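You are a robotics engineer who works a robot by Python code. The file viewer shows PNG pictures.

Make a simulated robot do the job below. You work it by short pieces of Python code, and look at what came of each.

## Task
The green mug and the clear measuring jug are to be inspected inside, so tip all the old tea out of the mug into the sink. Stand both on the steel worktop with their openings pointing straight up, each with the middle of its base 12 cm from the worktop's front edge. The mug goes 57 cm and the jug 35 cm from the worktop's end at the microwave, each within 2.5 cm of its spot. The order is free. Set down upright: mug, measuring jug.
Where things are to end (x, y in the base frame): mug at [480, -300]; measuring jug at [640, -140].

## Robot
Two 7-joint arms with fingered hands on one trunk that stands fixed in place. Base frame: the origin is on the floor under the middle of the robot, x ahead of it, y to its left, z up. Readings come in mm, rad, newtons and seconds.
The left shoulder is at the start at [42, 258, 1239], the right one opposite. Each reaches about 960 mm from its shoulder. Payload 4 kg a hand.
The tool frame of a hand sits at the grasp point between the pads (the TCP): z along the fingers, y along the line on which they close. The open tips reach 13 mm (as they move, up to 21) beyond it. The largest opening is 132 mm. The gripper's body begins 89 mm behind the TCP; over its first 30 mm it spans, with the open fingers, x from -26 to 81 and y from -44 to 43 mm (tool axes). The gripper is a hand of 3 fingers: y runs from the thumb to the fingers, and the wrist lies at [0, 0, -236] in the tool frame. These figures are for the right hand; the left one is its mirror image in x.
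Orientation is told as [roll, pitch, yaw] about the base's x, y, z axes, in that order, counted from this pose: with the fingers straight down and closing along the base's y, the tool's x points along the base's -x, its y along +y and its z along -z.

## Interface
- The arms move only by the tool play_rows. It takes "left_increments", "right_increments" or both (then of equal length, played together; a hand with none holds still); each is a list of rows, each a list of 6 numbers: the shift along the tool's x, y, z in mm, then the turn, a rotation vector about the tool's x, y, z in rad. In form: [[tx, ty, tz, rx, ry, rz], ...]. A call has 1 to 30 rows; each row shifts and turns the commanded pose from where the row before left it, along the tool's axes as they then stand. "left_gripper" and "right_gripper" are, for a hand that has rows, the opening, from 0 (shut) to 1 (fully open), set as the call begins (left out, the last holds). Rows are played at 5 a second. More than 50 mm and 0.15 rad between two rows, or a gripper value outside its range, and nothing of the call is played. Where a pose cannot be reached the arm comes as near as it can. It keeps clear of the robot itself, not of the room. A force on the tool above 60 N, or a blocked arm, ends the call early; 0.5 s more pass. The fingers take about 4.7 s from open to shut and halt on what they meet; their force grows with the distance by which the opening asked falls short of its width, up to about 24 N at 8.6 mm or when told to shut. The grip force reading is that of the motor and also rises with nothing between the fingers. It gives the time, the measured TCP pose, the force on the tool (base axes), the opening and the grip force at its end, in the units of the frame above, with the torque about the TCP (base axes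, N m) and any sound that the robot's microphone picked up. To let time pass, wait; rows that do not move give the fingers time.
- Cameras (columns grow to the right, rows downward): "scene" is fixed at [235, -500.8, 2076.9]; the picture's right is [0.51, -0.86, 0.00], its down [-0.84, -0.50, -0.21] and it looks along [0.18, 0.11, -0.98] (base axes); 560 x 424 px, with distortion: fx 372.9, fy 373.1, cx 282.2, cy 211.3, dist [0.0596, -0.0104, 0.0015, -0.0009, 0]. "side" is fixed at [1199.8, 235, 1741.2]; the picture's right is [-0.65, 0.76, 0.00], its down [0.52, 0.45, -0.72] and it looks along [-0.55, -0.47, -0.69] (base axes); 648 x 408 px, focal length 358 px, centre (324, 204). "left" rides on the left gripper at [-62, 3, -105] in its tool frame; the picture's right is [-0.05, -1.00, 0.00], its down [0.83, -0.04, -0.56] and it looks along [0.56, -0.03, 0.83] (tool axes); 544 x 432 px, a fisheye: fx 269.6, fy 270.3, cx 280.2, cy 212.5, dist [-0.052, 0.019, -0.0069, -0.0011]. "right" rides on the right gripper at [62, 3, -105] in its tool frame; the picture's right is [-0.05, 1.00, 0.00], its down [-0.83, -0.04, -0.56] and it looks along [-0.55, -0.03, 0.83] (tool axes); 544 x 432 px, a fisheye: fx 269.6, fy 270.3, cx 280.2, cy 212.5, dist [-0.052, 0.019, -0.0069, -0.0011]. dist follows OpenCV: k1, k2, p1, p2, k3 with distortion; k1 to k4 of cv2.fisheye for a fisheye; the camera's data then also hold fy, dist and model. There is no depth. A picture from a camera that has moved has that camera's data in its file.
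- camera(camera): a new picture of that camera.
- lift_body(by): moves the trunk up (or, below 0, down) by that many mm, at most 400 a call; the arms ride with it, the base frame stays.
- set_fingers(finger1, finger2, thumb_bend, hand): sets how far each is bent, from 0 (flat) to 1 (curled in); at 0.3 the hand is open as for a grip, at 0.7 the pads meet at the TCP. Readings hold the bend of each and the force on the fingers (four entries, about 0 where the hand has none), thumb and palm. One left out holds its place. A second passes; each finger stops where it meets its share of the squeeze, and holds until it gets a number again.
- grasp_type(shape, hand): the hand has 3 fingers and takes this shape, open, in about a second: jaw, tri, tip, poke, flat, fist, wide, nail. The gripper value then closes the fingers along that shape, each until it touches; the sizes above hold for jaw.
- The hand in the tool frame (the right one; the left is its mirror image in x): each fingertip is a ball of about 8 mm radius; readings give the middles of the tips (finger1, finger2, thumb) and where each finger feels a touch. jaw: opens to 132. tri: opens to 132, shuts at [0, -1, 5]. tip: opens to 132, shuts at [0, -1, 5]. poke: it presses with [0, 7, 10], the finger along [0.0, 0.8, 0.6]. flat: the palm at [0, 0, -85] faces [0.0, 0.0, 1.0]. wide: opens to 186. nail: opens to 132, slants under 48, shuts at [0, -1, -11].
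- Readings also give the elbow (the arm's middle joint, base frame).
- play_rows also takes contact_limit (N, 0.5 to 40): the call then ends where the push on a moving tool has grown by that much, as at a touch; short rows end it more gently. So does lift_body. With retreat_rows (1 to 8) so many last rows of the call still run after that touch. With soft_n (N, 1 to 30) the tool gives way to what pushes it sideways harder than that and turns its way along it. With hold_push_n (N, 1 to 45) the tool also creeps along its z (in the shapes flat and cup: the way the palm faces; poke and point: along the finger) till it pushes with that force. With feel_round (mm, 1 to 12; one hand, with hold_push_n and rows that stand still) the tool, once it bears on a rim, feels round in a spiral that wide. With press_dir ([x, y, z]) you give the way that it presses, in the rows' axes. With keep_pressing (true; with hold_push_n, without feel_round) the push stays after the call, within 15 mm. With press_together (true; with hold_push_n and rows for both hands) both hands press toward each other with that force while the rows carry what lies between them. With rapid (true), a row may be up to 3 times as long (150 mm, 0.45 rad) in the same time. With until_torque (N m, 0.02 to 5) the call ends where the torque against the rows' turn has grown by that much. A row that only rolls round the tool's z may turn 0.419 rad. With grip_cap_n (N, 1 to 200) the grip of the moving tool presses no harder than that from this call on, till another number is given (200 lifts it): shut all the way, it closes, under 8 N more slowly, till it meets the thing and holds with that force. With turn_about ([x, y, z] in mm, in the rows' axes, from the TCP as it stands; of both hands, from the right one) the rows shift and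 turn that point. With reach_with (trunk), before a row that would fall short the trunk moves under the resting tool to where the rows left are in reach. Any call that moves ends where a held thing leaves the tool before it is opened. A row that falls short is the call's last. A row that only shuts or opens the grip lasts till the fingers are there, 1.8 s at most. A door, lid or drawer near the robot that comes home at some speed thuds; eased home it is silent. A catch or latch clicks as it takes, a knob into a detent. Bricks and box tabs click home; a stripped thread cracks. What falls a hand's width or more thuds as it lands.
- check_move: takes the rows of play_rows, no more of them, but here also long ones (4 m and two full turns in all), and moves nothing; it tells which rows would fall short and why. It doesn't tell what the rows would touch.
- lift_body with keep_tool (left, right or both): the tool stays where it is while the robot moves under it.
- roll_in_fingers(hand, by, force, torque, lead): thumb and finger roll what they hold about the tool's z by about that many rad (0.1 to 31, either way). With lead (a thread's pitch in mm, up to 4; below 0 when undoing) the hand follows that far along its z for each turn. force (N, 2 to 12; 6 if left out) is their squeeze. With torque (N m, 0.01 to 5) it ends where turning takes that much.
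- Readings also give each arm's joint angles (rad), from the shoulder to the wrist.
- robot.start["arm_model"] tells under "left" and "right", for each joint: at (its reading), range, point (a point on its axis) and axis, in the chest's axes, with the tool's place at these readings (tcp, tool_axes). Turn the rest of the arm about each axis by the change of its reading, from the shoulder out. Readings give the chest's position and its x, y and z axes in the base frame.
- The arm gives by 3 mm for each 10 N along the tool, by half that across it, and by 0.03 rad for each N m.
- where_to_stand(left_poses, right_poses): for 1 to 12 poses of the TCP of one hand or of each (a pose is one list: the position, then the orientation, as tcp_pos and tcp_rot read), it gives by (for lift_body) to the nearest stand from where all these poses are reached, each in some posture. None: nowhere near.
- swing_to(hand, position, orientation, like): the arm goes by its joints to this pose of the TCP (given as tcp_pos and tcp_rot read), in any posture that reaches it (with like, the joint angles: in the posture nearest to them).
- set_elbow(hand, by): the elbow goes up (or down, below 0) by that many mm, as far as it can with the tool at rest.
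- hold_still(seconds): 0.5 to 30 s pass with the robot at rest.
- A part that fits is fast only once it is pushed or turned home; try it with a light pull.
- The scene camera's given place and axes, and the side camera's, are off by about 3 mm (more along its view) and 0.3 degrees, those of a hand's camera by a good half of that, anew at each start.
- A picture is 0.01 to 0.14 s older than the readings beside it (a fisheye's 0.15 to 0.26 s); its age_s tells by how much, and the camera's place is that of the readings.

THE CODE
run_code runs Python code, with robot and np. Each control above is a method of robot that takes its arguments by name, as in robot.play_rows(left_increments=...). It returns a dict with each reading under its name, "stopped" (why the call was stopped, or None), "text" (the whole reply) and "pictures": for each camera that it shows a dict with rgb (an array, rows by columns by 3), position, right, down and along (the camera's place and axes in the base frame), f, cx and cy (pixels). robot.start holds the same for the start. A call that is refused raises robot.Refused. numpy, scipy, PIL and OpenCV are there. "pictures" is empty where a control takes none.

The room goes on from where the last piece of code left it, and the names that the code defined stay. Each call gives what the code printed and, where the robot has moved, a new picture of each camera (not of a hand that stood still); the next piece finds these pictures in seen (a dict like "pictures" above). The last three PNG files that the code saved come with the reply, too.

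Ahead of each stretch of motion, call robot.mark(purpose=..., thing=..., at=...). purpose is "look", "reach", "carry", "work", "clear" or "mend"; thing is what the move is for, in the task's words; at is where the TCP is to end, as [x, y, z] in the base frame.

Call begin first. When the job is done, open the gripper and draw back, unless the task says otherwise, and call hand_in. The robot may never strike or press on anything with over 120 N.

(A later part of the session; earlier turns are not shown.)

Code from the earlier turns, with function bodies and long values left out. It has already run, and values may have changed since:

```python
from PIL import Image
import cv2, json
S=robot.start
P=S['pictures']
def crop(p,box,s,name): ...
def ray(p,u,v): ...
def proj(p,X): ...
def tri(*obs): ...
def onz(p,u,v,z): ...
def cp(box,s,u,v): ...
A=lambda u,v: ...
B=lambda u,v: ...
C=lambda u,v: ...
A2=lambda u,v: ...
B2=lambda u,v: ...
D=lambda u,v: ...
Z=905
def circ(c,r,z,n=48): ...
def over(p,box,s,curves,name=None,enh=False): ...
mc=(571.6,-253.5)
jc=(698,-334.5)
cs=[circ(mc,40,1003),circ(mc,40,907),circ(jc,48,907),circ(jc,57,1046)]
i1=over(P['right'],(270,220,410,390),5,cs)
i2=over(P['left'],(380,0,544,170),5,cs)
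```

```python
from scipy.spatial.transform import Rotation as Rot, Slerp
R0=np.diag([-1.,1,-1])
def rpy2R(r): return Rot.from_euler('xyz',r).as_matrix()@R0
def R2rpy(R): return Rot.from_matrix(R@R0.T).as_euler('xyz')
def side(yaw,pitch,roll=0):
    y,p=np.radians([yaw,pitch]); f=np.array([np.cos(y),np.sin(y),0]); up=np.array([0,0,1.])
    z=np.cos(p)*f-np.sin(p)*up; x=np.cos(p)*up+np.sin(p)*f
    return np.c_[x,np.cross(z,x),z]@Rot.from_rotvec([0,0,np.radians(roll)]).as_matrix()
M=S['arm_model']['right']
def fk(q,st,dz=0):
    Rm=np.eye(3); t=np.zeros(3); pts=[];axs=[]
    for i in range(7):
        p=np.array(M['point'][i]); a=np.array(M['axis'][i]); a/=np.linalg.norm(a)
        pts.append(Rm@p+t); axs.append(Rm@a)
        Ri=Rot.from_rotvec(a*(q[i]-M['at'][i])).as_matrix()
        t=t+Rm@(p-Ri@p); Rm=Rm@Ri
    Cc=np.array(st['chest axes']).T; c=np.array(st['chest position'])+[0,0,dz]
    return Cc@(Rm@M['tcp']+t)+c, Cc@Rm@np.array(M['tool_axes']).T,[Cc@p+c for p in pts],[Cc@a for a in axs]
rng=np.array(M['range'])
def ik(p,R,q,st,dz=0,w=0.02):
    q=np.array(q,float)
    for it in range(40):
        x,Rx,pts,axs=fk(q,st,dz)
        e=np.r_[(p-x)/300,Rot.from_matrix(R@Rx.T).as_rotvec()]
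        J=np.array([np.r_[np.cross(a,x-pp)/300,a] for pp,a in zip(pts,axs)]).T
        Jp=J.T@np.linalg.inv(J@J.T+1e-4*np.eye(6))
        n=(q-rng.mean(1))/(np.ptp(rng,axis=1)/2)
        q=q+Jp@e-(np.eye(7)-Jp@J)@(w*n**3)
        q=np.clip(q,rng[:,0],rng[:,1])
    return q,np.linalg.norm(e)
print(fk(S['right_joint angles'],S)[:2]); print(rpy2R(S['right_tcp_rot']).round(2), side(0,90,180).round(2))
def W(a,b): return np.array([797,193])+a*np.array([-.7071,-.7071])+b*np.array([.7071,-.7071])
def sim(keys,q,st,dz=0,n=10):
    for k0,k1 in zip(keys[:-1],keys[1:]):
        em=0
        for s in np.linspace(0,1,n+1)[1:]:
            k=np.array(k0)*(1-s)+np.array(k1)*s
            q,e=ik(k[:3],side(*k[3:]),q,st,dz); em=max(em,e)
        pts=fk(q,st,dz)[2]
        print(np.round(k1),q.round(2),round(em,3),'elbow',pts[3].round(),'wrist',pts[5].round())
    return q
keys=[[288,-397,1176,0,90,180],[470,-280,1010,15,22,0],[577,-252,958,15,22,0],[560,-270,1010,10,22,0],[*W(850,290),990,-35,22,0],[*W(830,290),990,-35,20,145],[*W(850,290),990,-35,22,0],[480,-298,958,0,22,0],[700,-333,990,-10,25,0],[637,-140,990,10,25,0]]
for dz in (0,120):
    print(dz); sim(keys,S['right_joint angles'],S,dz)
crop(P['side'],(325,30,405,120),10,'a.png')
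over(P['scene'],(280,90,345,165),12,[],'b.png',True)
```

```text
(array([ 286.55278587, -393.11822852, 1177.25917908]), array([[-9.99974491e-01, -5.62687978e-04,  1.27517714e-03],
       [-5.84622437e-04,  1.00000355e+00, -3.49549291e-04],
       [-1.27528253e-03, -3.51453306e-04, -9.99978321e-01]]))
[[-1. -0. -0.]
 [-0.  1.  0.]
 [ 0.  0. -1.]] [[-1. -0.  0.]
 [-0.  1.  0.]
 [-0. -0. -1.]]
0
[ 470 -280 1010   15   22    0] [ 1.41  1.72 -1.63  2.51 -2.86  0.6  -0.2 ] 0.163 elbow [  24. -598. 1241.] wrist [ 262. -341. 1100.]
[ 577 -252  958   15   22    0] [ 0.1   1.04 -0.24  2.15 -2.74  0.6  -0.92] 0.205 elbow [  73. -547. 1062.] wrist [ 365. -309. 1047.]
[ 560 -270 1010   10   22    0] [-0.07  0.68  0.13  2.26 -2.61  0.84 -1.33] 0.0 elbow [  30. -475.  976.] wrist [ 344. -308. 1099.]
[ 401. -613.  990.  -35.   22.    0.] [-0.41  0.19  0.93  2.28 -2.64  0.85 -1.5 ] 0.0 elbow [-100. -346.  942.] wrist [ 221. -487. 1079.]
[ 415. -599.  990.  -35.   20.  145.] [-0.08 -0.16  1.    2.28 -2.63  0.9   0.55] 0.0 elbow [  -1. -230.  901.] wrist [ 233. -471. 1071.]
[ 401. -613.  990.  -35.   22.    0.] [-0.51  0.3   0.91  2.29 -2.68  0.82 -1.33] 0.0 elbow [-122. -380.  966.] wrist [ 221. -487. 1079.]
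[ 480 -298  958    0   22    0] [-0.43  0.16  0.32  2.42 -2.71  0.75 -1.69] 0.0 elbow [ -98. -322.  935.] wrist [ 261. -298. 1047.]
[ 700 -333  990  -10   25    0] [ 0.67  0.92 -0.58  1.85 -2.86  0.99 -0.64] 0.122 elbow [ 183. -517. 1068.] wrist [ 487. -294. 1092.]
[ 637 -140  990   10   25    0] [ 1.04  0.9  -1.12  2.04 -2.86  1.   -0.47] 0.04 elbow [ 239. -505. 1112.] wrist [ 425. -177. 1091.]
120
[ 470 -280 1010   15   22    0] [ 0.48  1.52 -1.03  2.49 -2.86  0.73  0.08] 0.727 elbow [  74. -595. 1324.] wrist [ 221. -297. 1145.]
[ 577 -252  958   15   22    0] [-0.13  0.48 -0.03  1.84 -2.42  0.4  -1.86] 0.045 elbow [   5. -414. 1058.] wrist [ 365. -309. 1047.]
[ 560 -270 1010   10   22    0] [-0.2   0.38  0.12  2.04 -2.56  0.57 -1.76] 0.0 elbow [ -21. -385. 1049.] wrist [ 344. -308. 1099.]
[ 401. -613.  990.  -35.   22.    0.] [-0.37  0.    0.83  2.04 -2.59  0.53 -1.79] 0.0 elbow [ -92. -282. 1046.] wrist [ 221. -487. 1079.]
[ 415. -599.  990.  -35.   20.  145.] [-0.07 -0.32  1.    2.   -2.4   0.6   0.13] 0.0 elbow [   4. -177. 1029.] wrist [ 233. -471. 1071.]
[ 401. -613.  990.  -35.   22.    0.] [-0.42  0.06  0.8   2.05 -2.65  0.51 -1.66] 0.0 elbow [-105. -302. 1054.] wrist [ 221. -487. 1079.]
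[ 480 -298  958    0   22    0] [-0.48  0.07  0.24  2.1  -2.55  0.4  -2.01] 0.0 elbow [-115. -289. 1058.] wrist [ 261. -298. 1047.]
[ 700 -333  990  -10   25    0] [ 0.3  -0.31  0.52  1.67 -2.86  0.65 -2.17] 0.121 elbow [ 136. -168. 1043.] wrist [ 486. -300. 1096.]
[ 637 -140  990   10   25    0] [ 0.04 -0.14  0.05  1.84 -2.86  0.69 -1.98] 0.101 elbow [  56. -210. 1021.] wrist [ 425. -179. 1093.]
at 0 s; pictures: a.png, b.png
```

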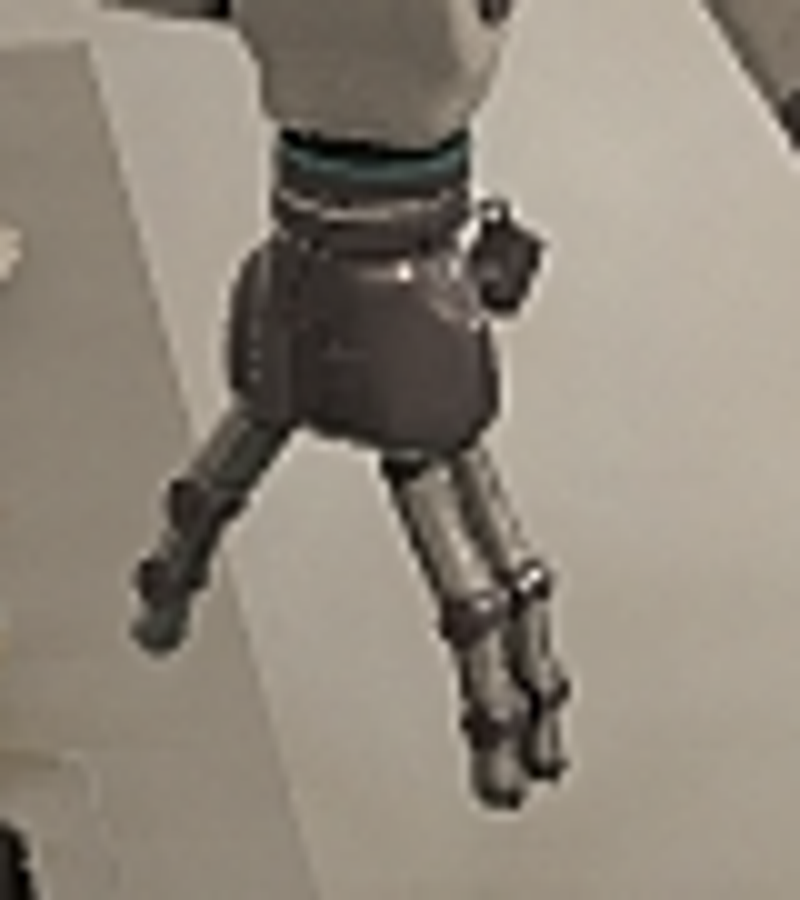

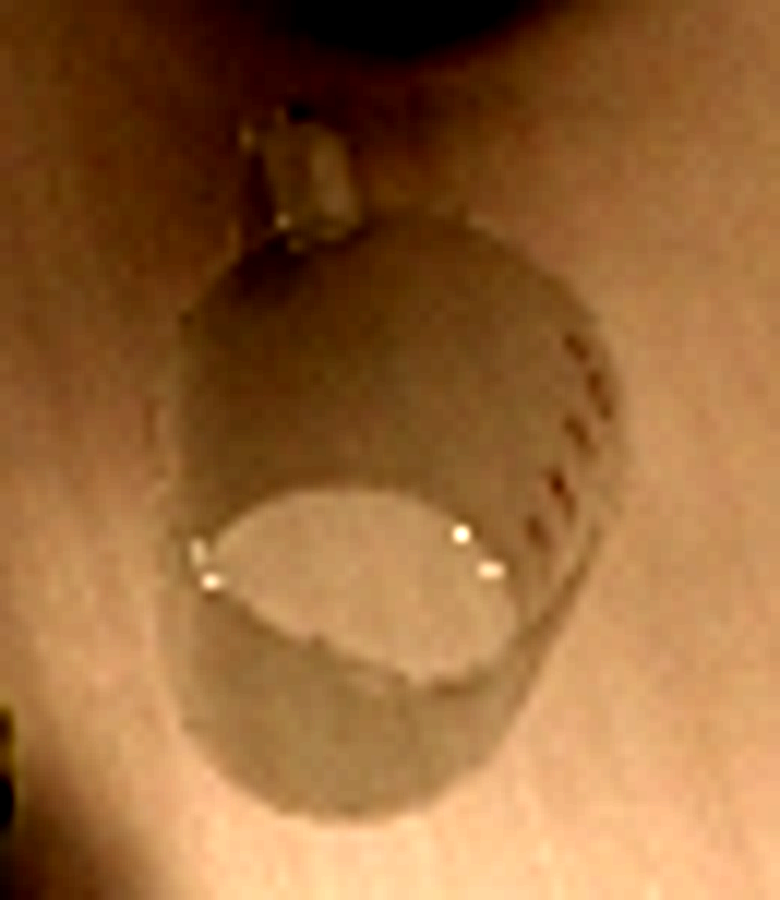

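```python
def sols(k,st,dz=0,n=60):
    out=[]; rs=np.random.RandomState(0)
    for i in range(n):
        q0=rng[:,0]+rs.rand(7)*np.ptp(rng,axis=1); q0[3]=2; q0[0]=rs.uniform(-.8,1.8); q0[2]=rs.uniform(-1.8,1)
        q,e=ik(np.array(k[:3],float),side(*k[3:]),q0,st,dz,w=0)
        if e<1e-3:
            el=fk(q,st,dz)[2][3]
            if el[1]<-280: out.append((el,q))
    out.sort(key=lambda t:(np.sign(t[1][5]),t[0][2]))
    last=None
    for el,q in out:
        if last is None or abs(el[2]-last)>45: print('   ',el.round(),q.round(2)); last=el[2]
for k in [[480,-278,1005,15,25,0],[577,-252,958,15,25,0],[*W(860,290),990,-30,25,0],[480,-298,958,0,25,0],[700,-333,990,0,30,0],[637,-140,990,20,30,0]]:
    print(np.round(k)); sols(k,S)
```

```text
[ 480 -278 1005   15   25    0]
    [   2. -589. 1169.] [-0.82  1.33  0.21  2.49 -0.32 -0.6   3.  ]
    [  33. -598. 1225.] [ 1.44  1.67 -2.08  2.46 -0.47 -0.6  -2.97]
    [ 109. -576. 1340.] [-0.25  1.97 -0.45  2.42 -0.71 -0.7  -2.39]
    [ 150. -543. 1391.] [-0.36  2.18 -0.39  2.41 -0.78 -0.79 -2.14]
    [ 199. -482. 1442.] [-0.45  2.45 -0.37  2.41 -0.8  -0.92 -1.87]
    [ -51. -318.  916.] [-0.27  0.14  0.43  2.41 -2.35  1.06 -2.02]
    [ -56. -479.  999.] [-0.41  0.67  0.38  2.41 -2.37  0.79 -1.52]
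    [   5. -589. 1171.] [-0.75  1.3   0.6   2.46 -2.67  0.6  -0.68]
    [  37. -598. 1235.] [ 1.52  1.68 -1.71  2.5  -2.85  0.6  -0.33]
[ 577 -252  958   15   25    0]
    [  22. -343.  909.] [-0.06  0.27 -0.14  2.27  0.21 -0.92  1.63]
    [  42. -483.  983.] [-0.02  0.76 -0.36  2.24  0.06 -0.74  2.22]
    [  70. -539. 1048.] [ 0.1   1.02 -0.57  2.21 -0.09 -0.66  2.62]
    [  99. -566. 1106.] [ 0.36  1.21 -0.88  2.19 -0.23 -0.63  2.94]
    [ 133. -579. 1169.] [ 1.02  1.32 -1.59  2.16 -0.37 -0.63 -3.  ]
    [ 184. -567. 1257.] [-1.15  1.95  0.51  2.13 -0.53 -0.67 -2.55]
    [ 280. -444. 1397.] [-0.78  2.57 -0.06  2.11 -0.64 -0.89 -1.8 ]
    [  27. -364.  915.] [-0.05  0.3   0.17  2.11 -2.5   0.89 -1.86]
    [  79. -546. 1061.] [ 0.13  1.04 -0.24  2.14 -2.65  0.65 -0.98]
    [ 101. -567. 1109.] [ 0.33  1.19 -0.49  2.15 -2.75  0.63 -0.73]
[ 394. -620.  990.  -30.   25.    0.]
    [-125. -377.  966.] [-0.53  0.31  0.62  2.39  0.18 -0.84  2.02]
    [-167. -464. 1066.] [-0.88  0.6   0.64  2.35 -0.02 -0.69  2.57]
    [-168. -501. 1125.] [ 2.06  2.4  -2.44  2.32 -0.16 -0.65  2.89]
    [-125. -554. 1260.] [ 1.44  2.17 -2.09  2.27 -0.48 -0.64 -2.69]
    [ -85. -563. 1320.] [ 1.05  2.12 -1.82  2.25 -0.58 -0.68 -2.39]
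    [ 350. -311. 1375.] [ 2.13  0.08  2.08  2.27 -0.46 -1.37 -0.69]
    [  70. -532. 1439.] [ 0.02  2.29 -1.15  2.23 -0.7  -0.91 -1.72]
    [ -34. -291.  908.] [-0.17  0.02  1.06  2.23 -2.46  1.03 -1.95]
    [-133. -399.  983.] [-0.56  0.35  0.97  2.23 -2.46  0.81 -1.47]
    [-164. -464. 1062.] [-0.83  0.57  0.99  2.25 -2.54  0.7  -1.09]
[ 480 -298  958    0   25    0]
    [ -89. -307.  928.] [-0.4   0.16 -0.12  2.48 -0.16 -0.86  1.83]
    [ -74. -440.  975.] [-0.43  0.58 -0.19  2.45 -0.32 -0.83  2.36]
    [ -12. -552. 1075.] [-0.4   1.08 -0.3   2.42 -0.47 -0.88  2.95]
    [  43. -587. 1151.] [-0.21  1.37 -0.54  2.42 -0.52 -0.94 -3.  ]
    [  80. -594. 1199.] [ 0.95  1.5  -1.74  2.41 -0.54 -0.99 -2.81]
    [ 126. -588. 1254.] [-0.92  1.8   0.1   2.41 -0.54 -1.05 -2.6 ]
    [ 211. -533. 1347.] [-0.75  2.21 -0.15  2.42 -0.52 -1.17 -2.2 ]
[ 700 -333  990    0   30    0]
    [ 158. -467.  996.] [ 0.43  0.71 -0.46  1.91  0.18 -0.97  2.28]
    [ 186. -552. 1144.] [ 1.04  1.13 -1.32  1.91  0.17 -0.78  2.91]
    [ 211. -554. 1229.] [ 1.7   1.14 -2.11  1.89  0.1  -0.69 -3.  ]
    [ 226. -543. 1274.] [-1.15  2.09  0.68  1.88  0.04 -0.65 -2.78]
    [ 253. -505. 1343.] [-0.89  2.3   0.3   1.86 -0.1  -0.59 -2.37]
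    [ 280. -441. 1399.] [-0.77  2.57  0.04  1.82 -0.28 -0.56 -1.89]
    [ 162. -349.  933.] [ 0.37  0.26  0.18  1.81 -2.79  1.08 -1.69]
    [ 159. -444.  979.] [ 0.41  0.59 -0.06  1.79 -2.69  1.   -1.36]
    [ 169. -512. 1050.] [ 0.56  0.88 -0.38  1.78 -2.61  0.9  -1.05]
    [ 181. -541. 1109.] [ 0.79  1.04 -0.71  1.77 -2.58  0.82 -0.83]
    [ 232. -537. 1284.] [-1.15  2.1   0.98  1.78 -2.61  0.64 -0.14]
    [ 258. -496. 1352.] [-0.88  2.31  0.59  1.79 -2.7   0.58  0.24]
    [ 283. -433. 1404.] [-0.77  2.57  0.35  1.82 -2.85  0.56  0.67]
[ 637 -140  990   20   30    0]
    [ 135. -317.  916.] [ 0.29  0.21 -0.41  2.09  0.12 -1.13  1.76]
    [ 178. -458.  999.] [ 0.53  0.7  -0.79  2.1   0.18 -0.97  2.31]
    [ 198. -492. 1046.] [ 0.71  0.84 -1.01  2.09  0.17 -0.91  2.51]
    [ 215. -512. 1092.] [ 0.92  0.93 -1.26  2.09  0.15 -0.85  2.7 ]
    [ 240. -525. 1165.] [ 1.33  0.99 -1.72  2.08  0.09 -0.77  3.  ]
    [ 261. -519. 1229.] [ 1.7   0.95 -2.13  2.07  0.02 -0.72 -3.  ]
    [ 279. -497. 1292.] [-1.15  2.3   0.68  2.05 -0.08 -0.67 -2.7 ]
    [ 300. -434. 1376.] [-0.88  2.57  0.33  2.01 -0.26 -0.63 -2.19]
    [ 191. -474. 1021.] [ 0.59  0.74 -0.54  1.97 -2.6   0.94 -1.15]
    [ 226. -516. 1115.] [ 1.    0.94 -1.03  1.96 -2.58  0.83 -0.8 ]
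    [ 259. -520. 1216.] [ 1.58  0.97 -1.67  1.97 -2.61  0.73 -0.42]
    [ 283. -491. 1301.] [-1.15  2.31  1.    1.98 -2.7   0.66 -0.04]
    [ 301. -426. 1383.] [-0.88  2.57  0.67  2.01 -2.85  0.63  0.44]
at 0 s; pictures: none, as the robot has not moved
```

```python
def intool(p,u,v,st,xp):
    o,d=ray(p,u,v); R=rpy2R(st['right_tcp_rot']); o=R.T@(o-st['right_tcp_pos']); d=R.T@d
    return (o+d*(xp-o[0])/d[0]).round(1)
for u,v,xp in [(466,214,22),(447,170,21),(428,162,12),(108,257,11),(120,208,10),(137,196,0),(432,365,12),(143,385,0)]:
    print(intool(P['right'],u,v,S,xp))
dz=100
pre=[462,-276,1030,12,25,0]
qp,e=ik(np.array(pre[:3],float),side(*pre[3:]),[-0.3,0.7,-0.3,2.3,0,-0.6,2.1],S,dz,w=0)
print(qp.round(2),e)
q0,e=ik(np.array(S['right_tcp_pos'])+[0,0,dz],rpy2R(S['right_tcp_rot']),S['right_joint angles'],S,dz,w=0)
for s in np.linspace(0,1,9):
    x,R,pts,_=fk(q0*(1-s)+qp*s,S,dz); print(x.round(),R[:,2].round(2),pts[3].round(),pts[5].round())
def sim(keys,q,st,dz=0,n=10):
    for k0,k1 in zip(keys[:-1],keys[1:]):
        em=0
        for s in np.linspace(0,1,n+1)[1:]:
            k=np.array(k0)*(1-s)+np.array(k1)*s
            q,e=ik(k[:3],side(*k[3:]),q,st,dz,w=0); em=max(em,e)
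        pts=fk(q,st,dz)[2]
        print(np.round(k1),q.round(2),round(em,3),'elbow',pts[3].round(),'wrist',pts[5].round())
    return q
keys=[pre,[568,-254,960,12,25,0],[560,-270,1010,10,25,0],[*W(900,260),985,-35,25,0],[*W(900,270),985,-35,18,-145],[*W(900,260),985,-35,25,0],[476,-297,960,-10,25,0],[390,-285,1030,-10,25,0],[560,-350,1100,5,28,0],[694,-334,1000,10,28,0],[631,-140,1000,10,28,0],[520,-160,1080,10,28,0]]
sim(keys,qp,S,dz)
print(robot.where_to_stand(right_poses=[list(map(float,k[:3]))+R2rpy(side(*k[3:])).tolist() for k in keys])['text'])
```

```text
[ 22.   59.  -50.7]
[ 21.   71.7 -18. ]
[12.  79.3 10.5]
[ 11.  -55.3 -51.4]
[ 10.  -68.8 -18.6]
[  0.  -77.4   9.8]
[ 12.   33.4 -88.5]
[  0.  -32.8 -88. ]
[-0.55  0.62 -0.12  2.44 -0.14 -0.6   2.17] 8.961313672857943e-16
[ 288. -397. 1276.] [-0.  0. -1.] [ -58. -539. 1503.] [ 289. -397. 1513.]
[ 333. -298. 1237.] [ 0.05  0.33 -0.94] [ 1.000e+00 -5.700e+02  1.467e+03] [ 322. -377. 1460.]
[ 359. -205. 1227.] [ 0.07  0.65 -0.76] [  45. -590. 1414.] [ 341. -359. 1406.]
[ 383. -139. 1241.] [ 0.14  0.87 -0.47] [  71. -597. 1348.] [ 349. -344. 1353.]
[ 418. -112. 1258.] [ 0.3   0.93 -0.19] [  74. -591. 1277.] [ 346. -333. 1303.]
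[ 460. -125. 1255.] [0.53 0.85 0.  ] [  54. -573. 1210.] [ 335. -325. 1255.]
[ 495. -168. 1215.] [0.76 0.65 0.02] [  15. -543. 1154.] [ 315. -321. 1210.]
[ 502. -225. 1135.] [ 0.9   0.4  -0.14] [ -39. -502. 1115.] [ 288. -320. 1168.]
[ 462. -276. 1030.] [ 0.89  0.19 -0.42] [-101. -451. 1098.] [ 252. -321. 1130.]
[ 568 -254  960   12   25    0] [-0.15  0.52 -0.33  2.05 -0.13 -0.56  2.14] 0.0 elbow [-1.00e+00 -4.17e+02  1.04e+03] wrist [ 358. -299. 1060.]
[ 560 -270 1010   10   25    0] [-0.16  0.58 -0.29  2.18 -0.08 -0.68  2.17] 0.0 elbow [  -2. -436. 1052.] wrist [ 349. -307. 1110.]
[ 344. -627.  985.  -35.   25.    0.] [-0.72  0.23  0.5   2.19 -0.21 -0.51  2.39] 0.0 elbow [-176. -351. 1094.] wrist [ 169. -504. 1085.]
[ 352. -634.  985.  -35.   18. -145.] [-1.15  0.82  0.46  2.01 -1.   -0.65  1.24] 0.0 elbow [-159. -515. 1242.] wrist [ 167. -505. 1058.]
[ 344. -627.  985.  -35.   25.    0.] [-0.7   0.21  0.51  2.2  -0.19 -0.51  2.34] 0.0 elbow [-174. -345. 1090.] wrist [ 169. -504. 1085.]
[ 476 -297  960  -10   25    0] [-0.46  0.03 -0.16  2.19 -0.61 -0.59  2.18] 0.0 elbow [-110. -262. 1034.] wrist [ 265. -260. 1060.]
[ 390 -285 1030  -10   25    0] [-0.76  0.02 -0.24  2.51 -0.7  -0.62  2.16] 0.0 elbow [-195. -255. 1094.] wrist [ 179. -248. 1130.]
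[ 560 -350 1100    5   28    0] [-0.12  0.62 -0.02  2.35  0.24 -0.97  2.  ] 0.016 elbow [  13. -453. 1061.] wrist [ 352. -368. 1211.]
[ 694 -334 1000   10   28    0] [ 0.25  0.54 -0.28  1.79  0.32 -0.7   1.86] 0.0 elbow [ 116. -425. 1051.] wrist [ 489. -370. 1111.]
[ 631 -140 1000   10   28    0] [ 0.14  0.17 -0.48  1.92 -0.24 -0.87  2.03] 0.0 elbow [  86. -302. 1003.] wrist [ 426. -176. 1111.]
[ 520 -160 1080   10   28    0] [-0.07  0.26 -0.49  2.38 -0.27 -1.1   2.  ] 0.0 elbow [  13. -331. 1007.] wrist [ 315. -196. 1191.]
by: 100.0
at 0 s; pictures: scene, side
```

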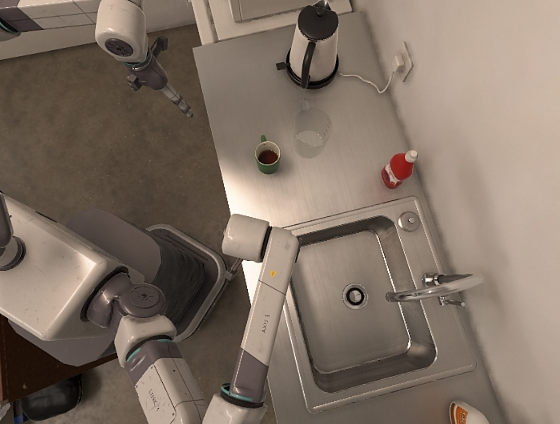

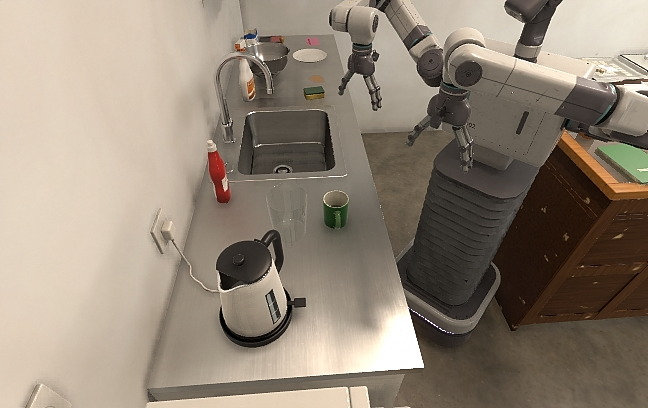

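```python
pre=[465,-276,1060,12,25,0]
robot.mark(purpose='reach',thing='green mug',at=[568,-254,960])
st=robot.lift_body(by=110,keep_tool='right')
print(st['text'])
for seed in ([-0.3,0.7,-0.3,2.3,0,-0.6,2.1],[-0.5,0.9,-0.1,2.4,-0.2,-0.6,2.4]):
    qp,e=ik(np.array(pre[:3],float),side(*pre[3:]),seed,st,0,w=0)
    print(qp.round(2),e)
    q0=np.array(st['right_joint angles'])
    for s in np.linspace(0,1,9):
        x,R,pts,_=fk(q0*(1-s)+qp*s,st); print(x.round(),R[:,2].round(2),pts[3].round(),pts[5].round())
```

```text
time_s: 2.4
left_tcp_pos: [490.0, -15.4, 1350.2]
left_tcp_rot: [0.002, 0.002, 0.0]
left_contact_force: [0.5, -0.4, 0.1]
left_torque: [0.01, -0.01, -0.01]
left_finger_gap: 131.5
left_finger_force: 0.1
left_shape: jaw
left_bend: [0.3, 0.3, 0.3]
left_finger forces: [0.0, 0.1, 0.0, 0.1, 0.0, 0.0]
left_fingertips: [[-11.8, 74.4, 5.6], [12.0, 74.5, 4.4], [0.0, -74.6, 4.5]]
left_joint angles: [1.916, 0.23, -1.426, 1.199, -1.344, 1.883, -0.543]
left_elbow: [336.1, 304.1, 1466.6]
right_tcp_pos: [290.0, -395.2, 1176.2]
right_tcp_rot: [0.002, 0.004, 0.001]
right_contact_force: [-0.8, -0.3, -0.3]
right_torque: [0.02, 0.0, 0.0]
right_finger_gap: 131.9
right_finger_force: 0.1
right_shape: jaw
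right_bend: [0.3, 0.3, 0.3]
right_finger forces: [0.0, 0.1, 0.1, 0.1, 0.0, 0.0]
right_fingertips: [[12.1, 74.2, 4.9], [-12.2, 74.4, 5.1], [0.1, -74.8, 4.0]]
right_joint angles: [0.559, 2.068, -0.567, 2.269, -1.222, 1.326, 1.96]
right_elbow: [-37.6, -567.3, 1493.6]
trunk travel left (down, up): [-379.0, 82.0]
chest position: [-19.2, -2.1, 1355.4]
chest axes: [[0.9998, 0.0, -0.0213], [0.0, 1.0, 0.0017], [0.0213, -0.0017, 0.9998]]
[-0.51  0.66 -0.15  2.42 -0.08 -0.67  2.17] 9.151971023625782e-16
[ 288. -394. 1180.] [ 0.  0. -1.] [ -35. -565. 1495.] [ 288. -394. 1416.]
[ 318. -281. 1162.] [ 0.06  0.37 -0.93] [   6. -586. 1451.] [ 302. -367. 1381.]
[ 339. -185. 1178.] [ 0.12  0.68 -0.72] [  35. -596. 1396.] [ 310. -346. 1349.]
[ 366. -124. 1215.] [ 0.23  0.87 -0.44] [  49. -597. 1336.] [ 312. -330. 1319.]
[ 405. -107. 1248.] [ 0.4   0.9  -0.17] [  48. -588. 1274.] [ 310. -319. 1289.]
[ 449. -128. 1256.] [ 0.61  0.79 -0.01] [  30. -570. 1216.] [ 304. -314. 1259.]
[ 485. -175. 1225.] [ 0.81  0.59 -0.01] [-1.000e+00 -5.420e+02  1.166e+03] [ 294. -314. 1227.]
[ 495. -230. 1155.] [ 0.92  0.36 -0.16] [ -43. -505. 1128.] [ 278. -316. 1194.]
[ 465. -276. 1060.] [ 0.89  0.19 -0.42] [ -92. -462. 1104.] [ 255. -321. 1160.]
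[-0.51  0.83 -0.19  2.4  -0.2  -0.64  2.44] 1.439809426632632e-15
[ 288. -394. 1180.] [ 0.  0. -1.] [ -35. -565. 1495.] [ 288. -394. 1416.]
[ 318. -291. 1159.] [ 0.07  0.33 -0.94] [   3. -583. 1457.] [ 302. -370. 1381.]
[ 339. -202. 1167.] [ 0.13  0.63 -0.77] [  31. -595. 1410.] [ 309. -351. 1348.]
[ 365. -142. 1192.] [ 0.23  0.82 -0.53] [  46. -598. 1357.] [ 311. -335. 1316.]
[ 400. -118. 1218.] [ 0.39  0.88 -0.29] [  47. -594. 1303.] [ 309. -325. 1286.]
[ 441. -129. 1226.] [ 0.59  0.8  -0.12] [  34. -582. 1250.] [ 302. -319. 1255.]
[ 475. -169. 1202.] [ 0.78  0.62 -0.09] [   8. -563. 1203.] [ 292. -316. 1224.]
[ 488. -223. 1144.] [ 0.89  0.4  -0.2 ] [ -29. -537. 1165.] [ 276. -317. 1192.]
[ 465. -276. 1060.] [ 0.89  0.19 -0.42] [ -74. -505. 1138.] [ 255. -321. 1160.]
at 2 s; pictures: scene, left, side
```

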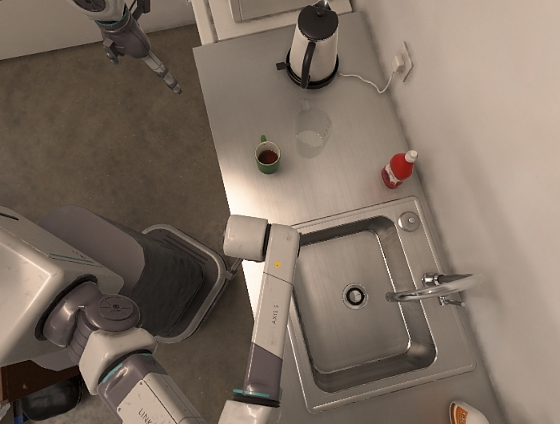

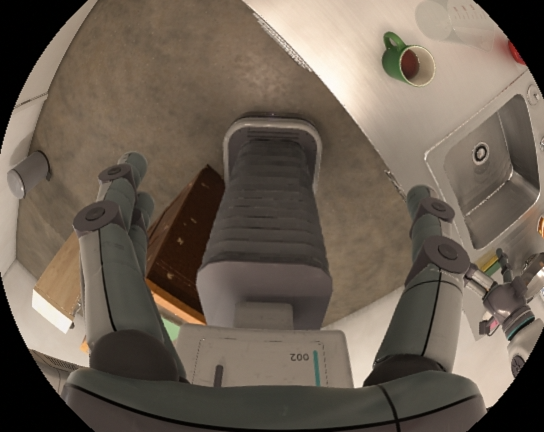

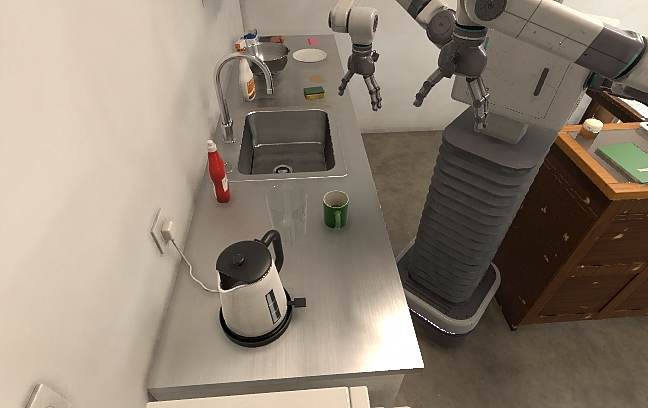

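```python
try:
    st=robot.swing_to(hand='right',position=[465,-276,1060],orientation=R2rpy(side(12,25)).tolist(),like=[-0.5,0.72,-0.17,2.41,-0.12,-0.66,2.26])
except robot.Refused as e:
    print('refused',e)
def show(st):
    print('stopped',st['stopped'],'t',st['time_s'])
    for k in st:
        if k.startswith('right_') or k.startswith('chest pos') or 'sound' in k: print(' ',k,st[k])
    ex=[l for l in st['text'].split('\n') if not l.startswith(('left_','right_','time_s','chest','trunk'))]
    if ex: print(ex)
show(st)
```

```text
stopped None t 6.1
  right_tcp_pos [466.7, -276.6, 1057.4]
  right_tcp_rot [-0.001, 1.134, -2.931]
  right_contact_force [0.0, 0.6, -0.1]
  right_torque [0.01, -0.04, -0.01]
  right_finger_gap 132.0
  right_finger_force 0.2
  right_shape jaw
  right_bend [0.3, 0.3, 0.3]
  right_finger forces [0.0, 0.1, 0.0, 0.0, 0.0, 0.0]
  right_fingertips [[12.1, 74.2, 4.9], [-12.2, 74.4, 5.1], [0.1, -74.8, 4.0]]
  right_joint angles [-0.504, 0.668, -0.155, 2.421, -0.086, -0.672, 2.189]
  right_elbow [-90.7, -464.1, 1103.2]
  chest position [-20.0, 0.0, 1353.5]
at 6 s; pictures: scene, right, side
```

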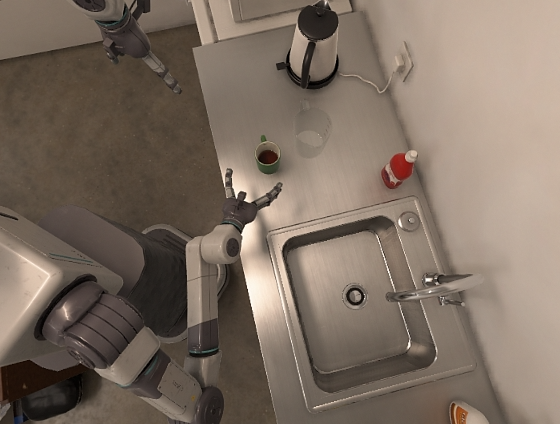

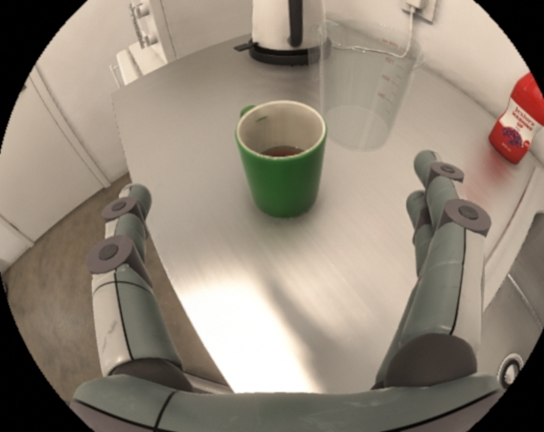

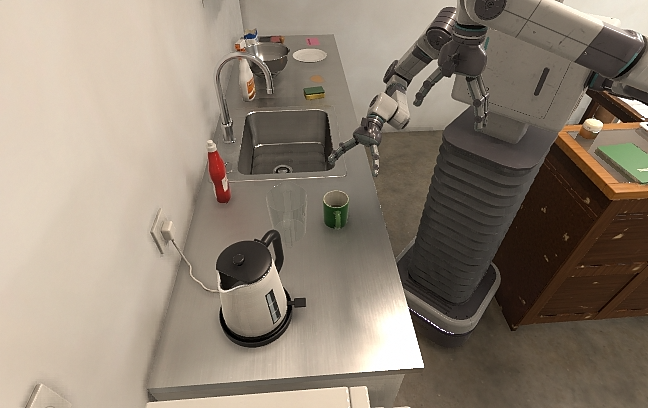

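```python
P1=dict(seen)
mc=(572,-253); jc=(700,-333)
cs=[circ(mc,40,1004),circ(mc,35,906),circ(jc,49,906),circ(jc,58,1052)]
over(P1['right'],(220,0,440,230),5,cs,'a.png')
def pose(st): return np.array(st['right_tcp_pos'],float),rpy2R(st['right_tcp_rot'])
def rows_of(start,poses):
    p,R=start; rows=[]
    for p1,R1 in poses:
        rows.append(np.r_[R.T@(p1-p),Rot.from_matrix(R.T@R1).as_rotvec()].tolist()); p,R=p1,R1
    return rows
K=lambda k:(np.array(k[:3],float),side(*k[3:]))
keys=[[568,-254,960,12,25,0],[560,-270,1010,10,25,0],[*W(880,260),990,-30,25,0],[*W(880,265),990,-30,22,-70],[*W(880,270),990,-30,18,-145],[*W(880,265),990,-30,22,-70],[*W(880,260),990,-30,25,0],[476,-297,960,-10,25,0],[400,-285,1030,-10,25,0]]
print(robot.check_move(right_increments=rows_of(pose(st),[K(k) for k in keys]))['text'])
```

```text
every row is in reach
right fingertips at the last pose, as now bent (base frame): [[395.0, -359.0, 1041.0], [385.0, -357.0, 1020.0], [415.0, -211.0, 1031.0]]
at 6 s; pictures: scene, side, a.png
```

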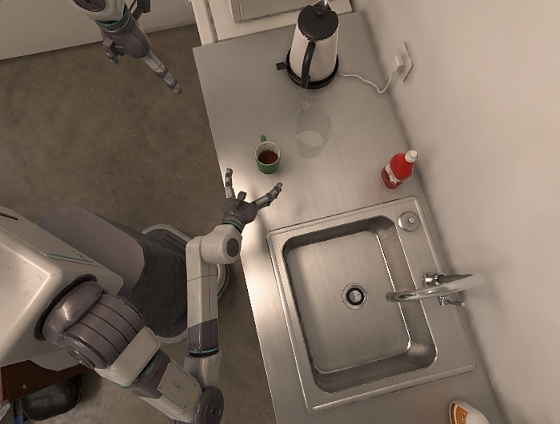

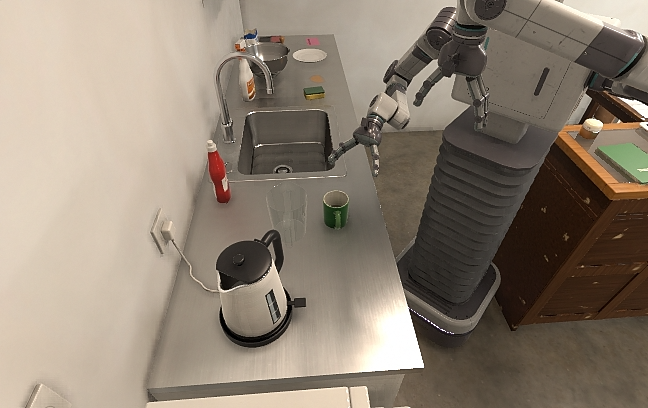

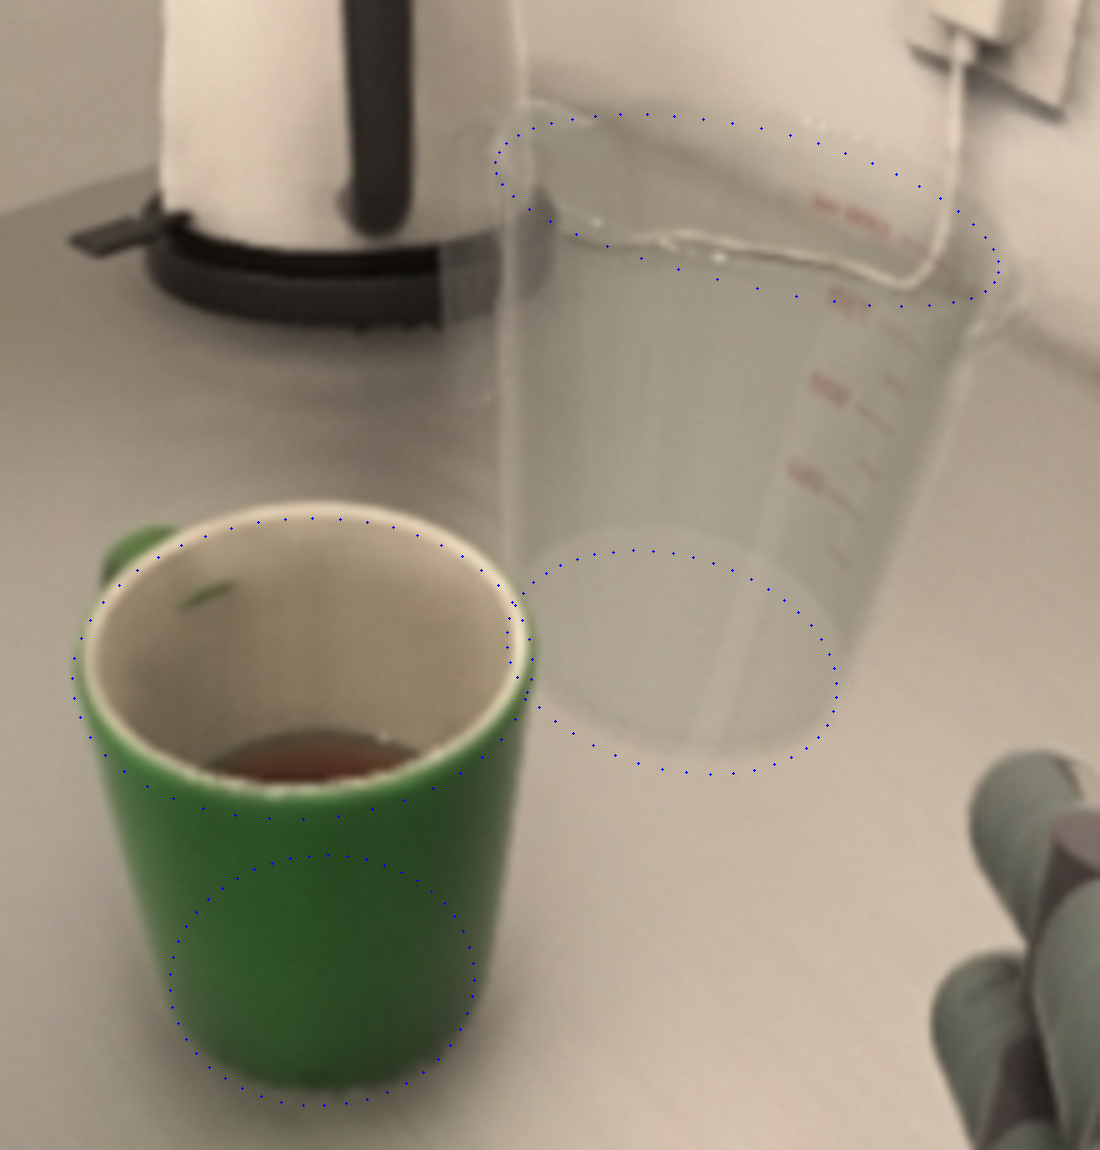

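```python
from scipy.interpolate import PchipInterpolator
def path(keys,ns,ease=True):
    keys=np.array(keys,float); t=np.r_[0,np.cumsum(ns)]
    f=PchipInterpolator(np.r_[-1,t,t[-1]+1],np.vstack([keys[0],keys,keys[-1]])) if ease else PchipInterpolator(t,keys)
    return [f(i) for i in range(1,t[-1]+1)]
def plan(keys,ns,start=None,ease=True):
    ks=path(keys,ns,ease); rows=rows_of(start or pose(st),[K(k) for k in ks]); r=np.array(rows)
    print('rows',len(rows),'max',np.linalg.norm(r[:,:3],axis=1).max().round(1),np.linalg.norm(r[:,3:],axis=1).max().round(3))
    return rows
g=[571,-254,962,12,25,0]
rows=plan([[*st['right_tcp_pos'],12,25,0],[525,-263.5,992,12,25,0],g],[4,4])
robot.mark(purpose='reach',thing='green mug',at=g[:3])
st=robot.play_rows(right_increments=rows,right_gripper=0.82)
show(st)
```

```text
rows 8 max 29.4 0.002
stopped None t 8.9
  right_tcp_pos [569.5, -254.8, 965.6]
  right_tcp_rot [0.0, 1.134, -2.929]
  right_contact_force [0.6, -0.6, 0.3]
  right_torque [0.01, -0.01, 0.0]
  right_finger_gap 106.9
  right_finger_force 0.1
  right_shape jaw
  right_bend [0.37, 0.37, 0.38]
  right_finger forces [0.0, 0.0, 0.0, 0.1, 0.0, 0.1]
  right_fingertips [[11.7, 62.0, 5.7], [-11.9, 62.6, 5.7], [0.7, -64.5, 3.9]]
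  right_joint angles [-0.147, 0.499, -0.358, 1.969, -0.105, -0.546, 2.126]
  right_elbow [-3.9, -410.8, 1048.6]
  chest position [-20.7, -1.7, 1353.4]
["right joints allow a turn about the tool's z of: [1.745, -6.283]"]
at 9 s; pictures: scene, right, side
```

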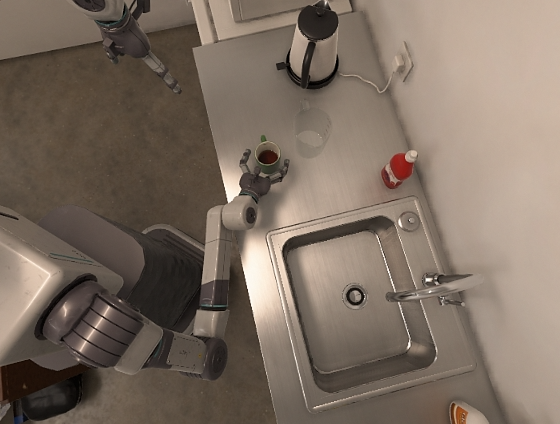

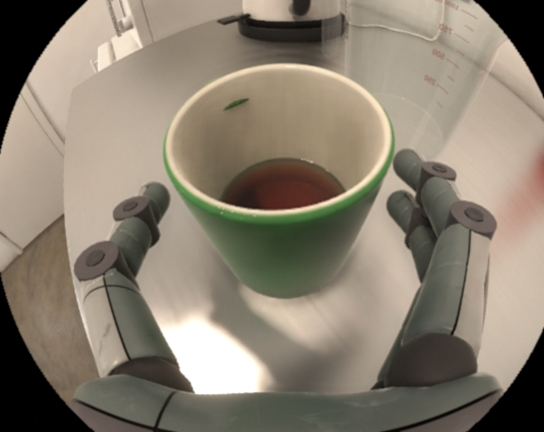

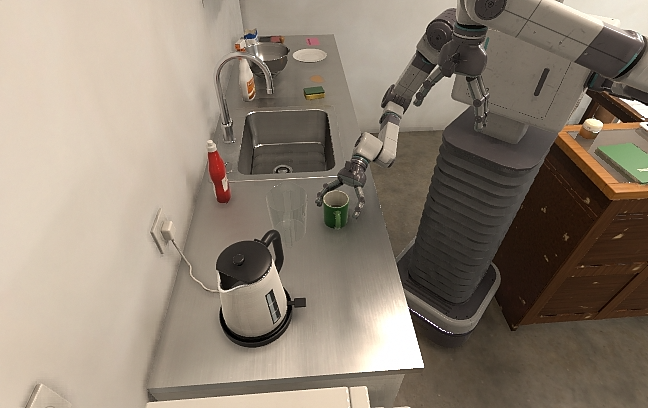

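```python
from scipy.optimize import least_squares
P2=dict(seen)
obs=[(P2['right'],u,v) for u,v in [(163,148),(280,63),(396,140)]]
obs+=[(P1['right'],)+cp((220,0),5,u,v) for u,v in [(78,655),(315,499),(537,640)]]
obs+=[D(u,v) for u,v in [(547,450),(415,281),(437,598)]]+[C(u,v) for u,v in [(700,506),(872,378),(603,440)]]
def res(x): 
    out=[]
    for p,u,v in obs:
        o,d=ray(p,u,v); X=o+d*(x[2]-o[2])/d[2]; out.append(np.hypot(*(X[:2]-x[:2]))-x[3])
    return out
r=least_squares(res,[573,-253,1007,40]); print(r.x.round(1),np.round(r.fun,1))
mc=r.x[:2]
over(P2['right'],(100,20,480,330),3,[circ(mc,r.x[3],r.x[2]),circ(mc,35,910),circ(mc,34,950)],'a.png')
p,R=pose(st); print(R.T@(np.r_[mc,p[2]]-p))
```

```text
[ 574.2 -253.1 1006.8   39.9] [ 0.2  1.9  2.2 -0.6  0.7  0.5 -3.5 -0.1 -0.  -1.7 -0.2  0.7]
[ 2.07810696 -0.68741002  4.45112126]
at 9 s; pictures: a.png
```

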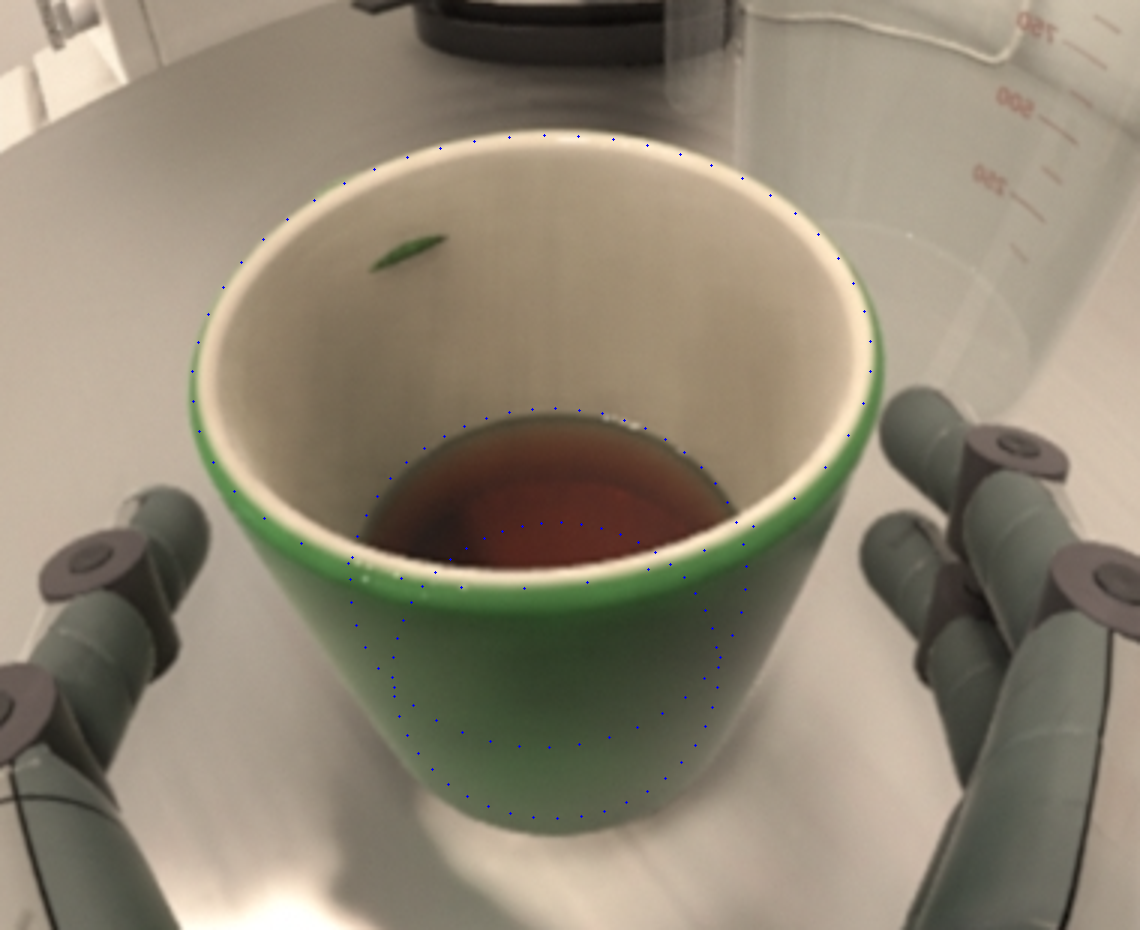

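```python
cur=np.array([569.5,-254.3,965.2,12,25,0])
g=np.array([574,-253.2,961,12,25,0])
rows=plan([cur,g],[2],start=K(cur))+[[0]*6]*6
st=robot.play_rows(right_increments=rows,right_gripper=0.0)
cur=g
show(st)
```

```text
rows 2 max 3.1 0.0
stopped None t 10.9
  right_tcp_pos [573.2, -252.2, 960.9]
  right_tcp_rot [0.0, 1.134, -2.929]
  right_contact_force [-0.6, 0.0, 0.9]
  right_mean force [0.14, -0.46, -0.21]
  right_torque [0.0, 0.02, 0.01]
  right_finger_gap 75.0
  right_finger_force 8.2
  right_shape jaw
  right_bend [0.47, 0.46, 0.48]
  right_finger forces [0.4, 0.2, 0.0, 0.1, 0.6, 0.0]
  right_fingertips [[11.6, 47.4, 5.3], [-12.1, 47.9, 5.1], [-0.2, -45.7, 3.4]]
  right_touch [[10.7, 38.7, 4.3], None, [-0.5, -36.4, 3.7]]
  right_joint angles [-0.131, 0.489, -0.365, 1.944, -0.105, -0.539, 2.121]
  right_elbow [0.1, -409.3, 1047.1]
  chest position [-20.6, -1.7, 1353.4]
["right joints allow a turn about the tool's z of: [1.745, -6.283]"]
at 11 s; pictures: scene, right, side
```

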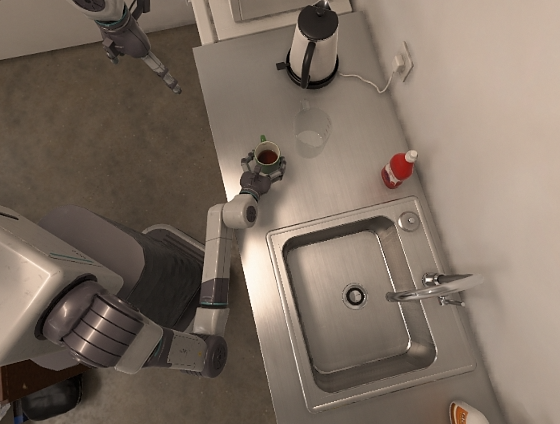

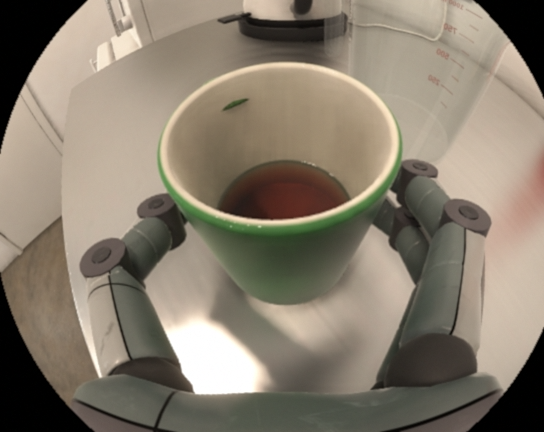

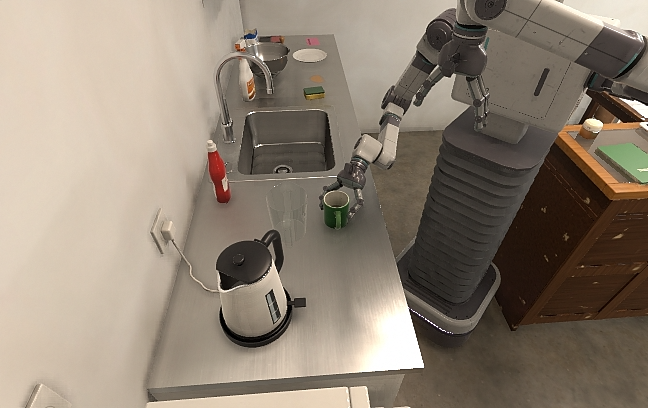

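```python
st=robot.hold_still(seconds=0.6)
show(st)
```

```text
stopped None t 11.5
  right_tcp_pos [573.6, -252.2, 960.9]
  right_tcp_rot [0.0, 1.134, -2.929]
  right_contact_force [1.3, 0.4, 0.7]
  right_mean force [0.39, -0.07, -0.43]
  right_torque [-0.02, -0.04, -0.05]
  right_finger_gap 69.6
  right_finger_force 24.2
  right_shape jaw
  right_bend [0.48, 0.48, 0.5]
  right_finger forces [11.1, 11.2, 0.1, 0.0, 21.7, 0.0]
  right_fingertips [[10.7, 44.0, 4.9], [-12.5, 45.6, 4.5], [0.2, -43.3, 4.2]]
  right_touch [[10.3, 38.5, 3.8], [-11.8, 39.4, 3.7], [0.7, -36.5, 3.2]]
  right_joint angles [-0.131, 0.487, -0.365, 1.944, -0.106, -0.539, 2.121]
  right_elbow [1.0, -407.2, 1047.8]
  chest position [-20.4, -1.7, 1353.3]
at 11 s; pictures: scene, right, side
```

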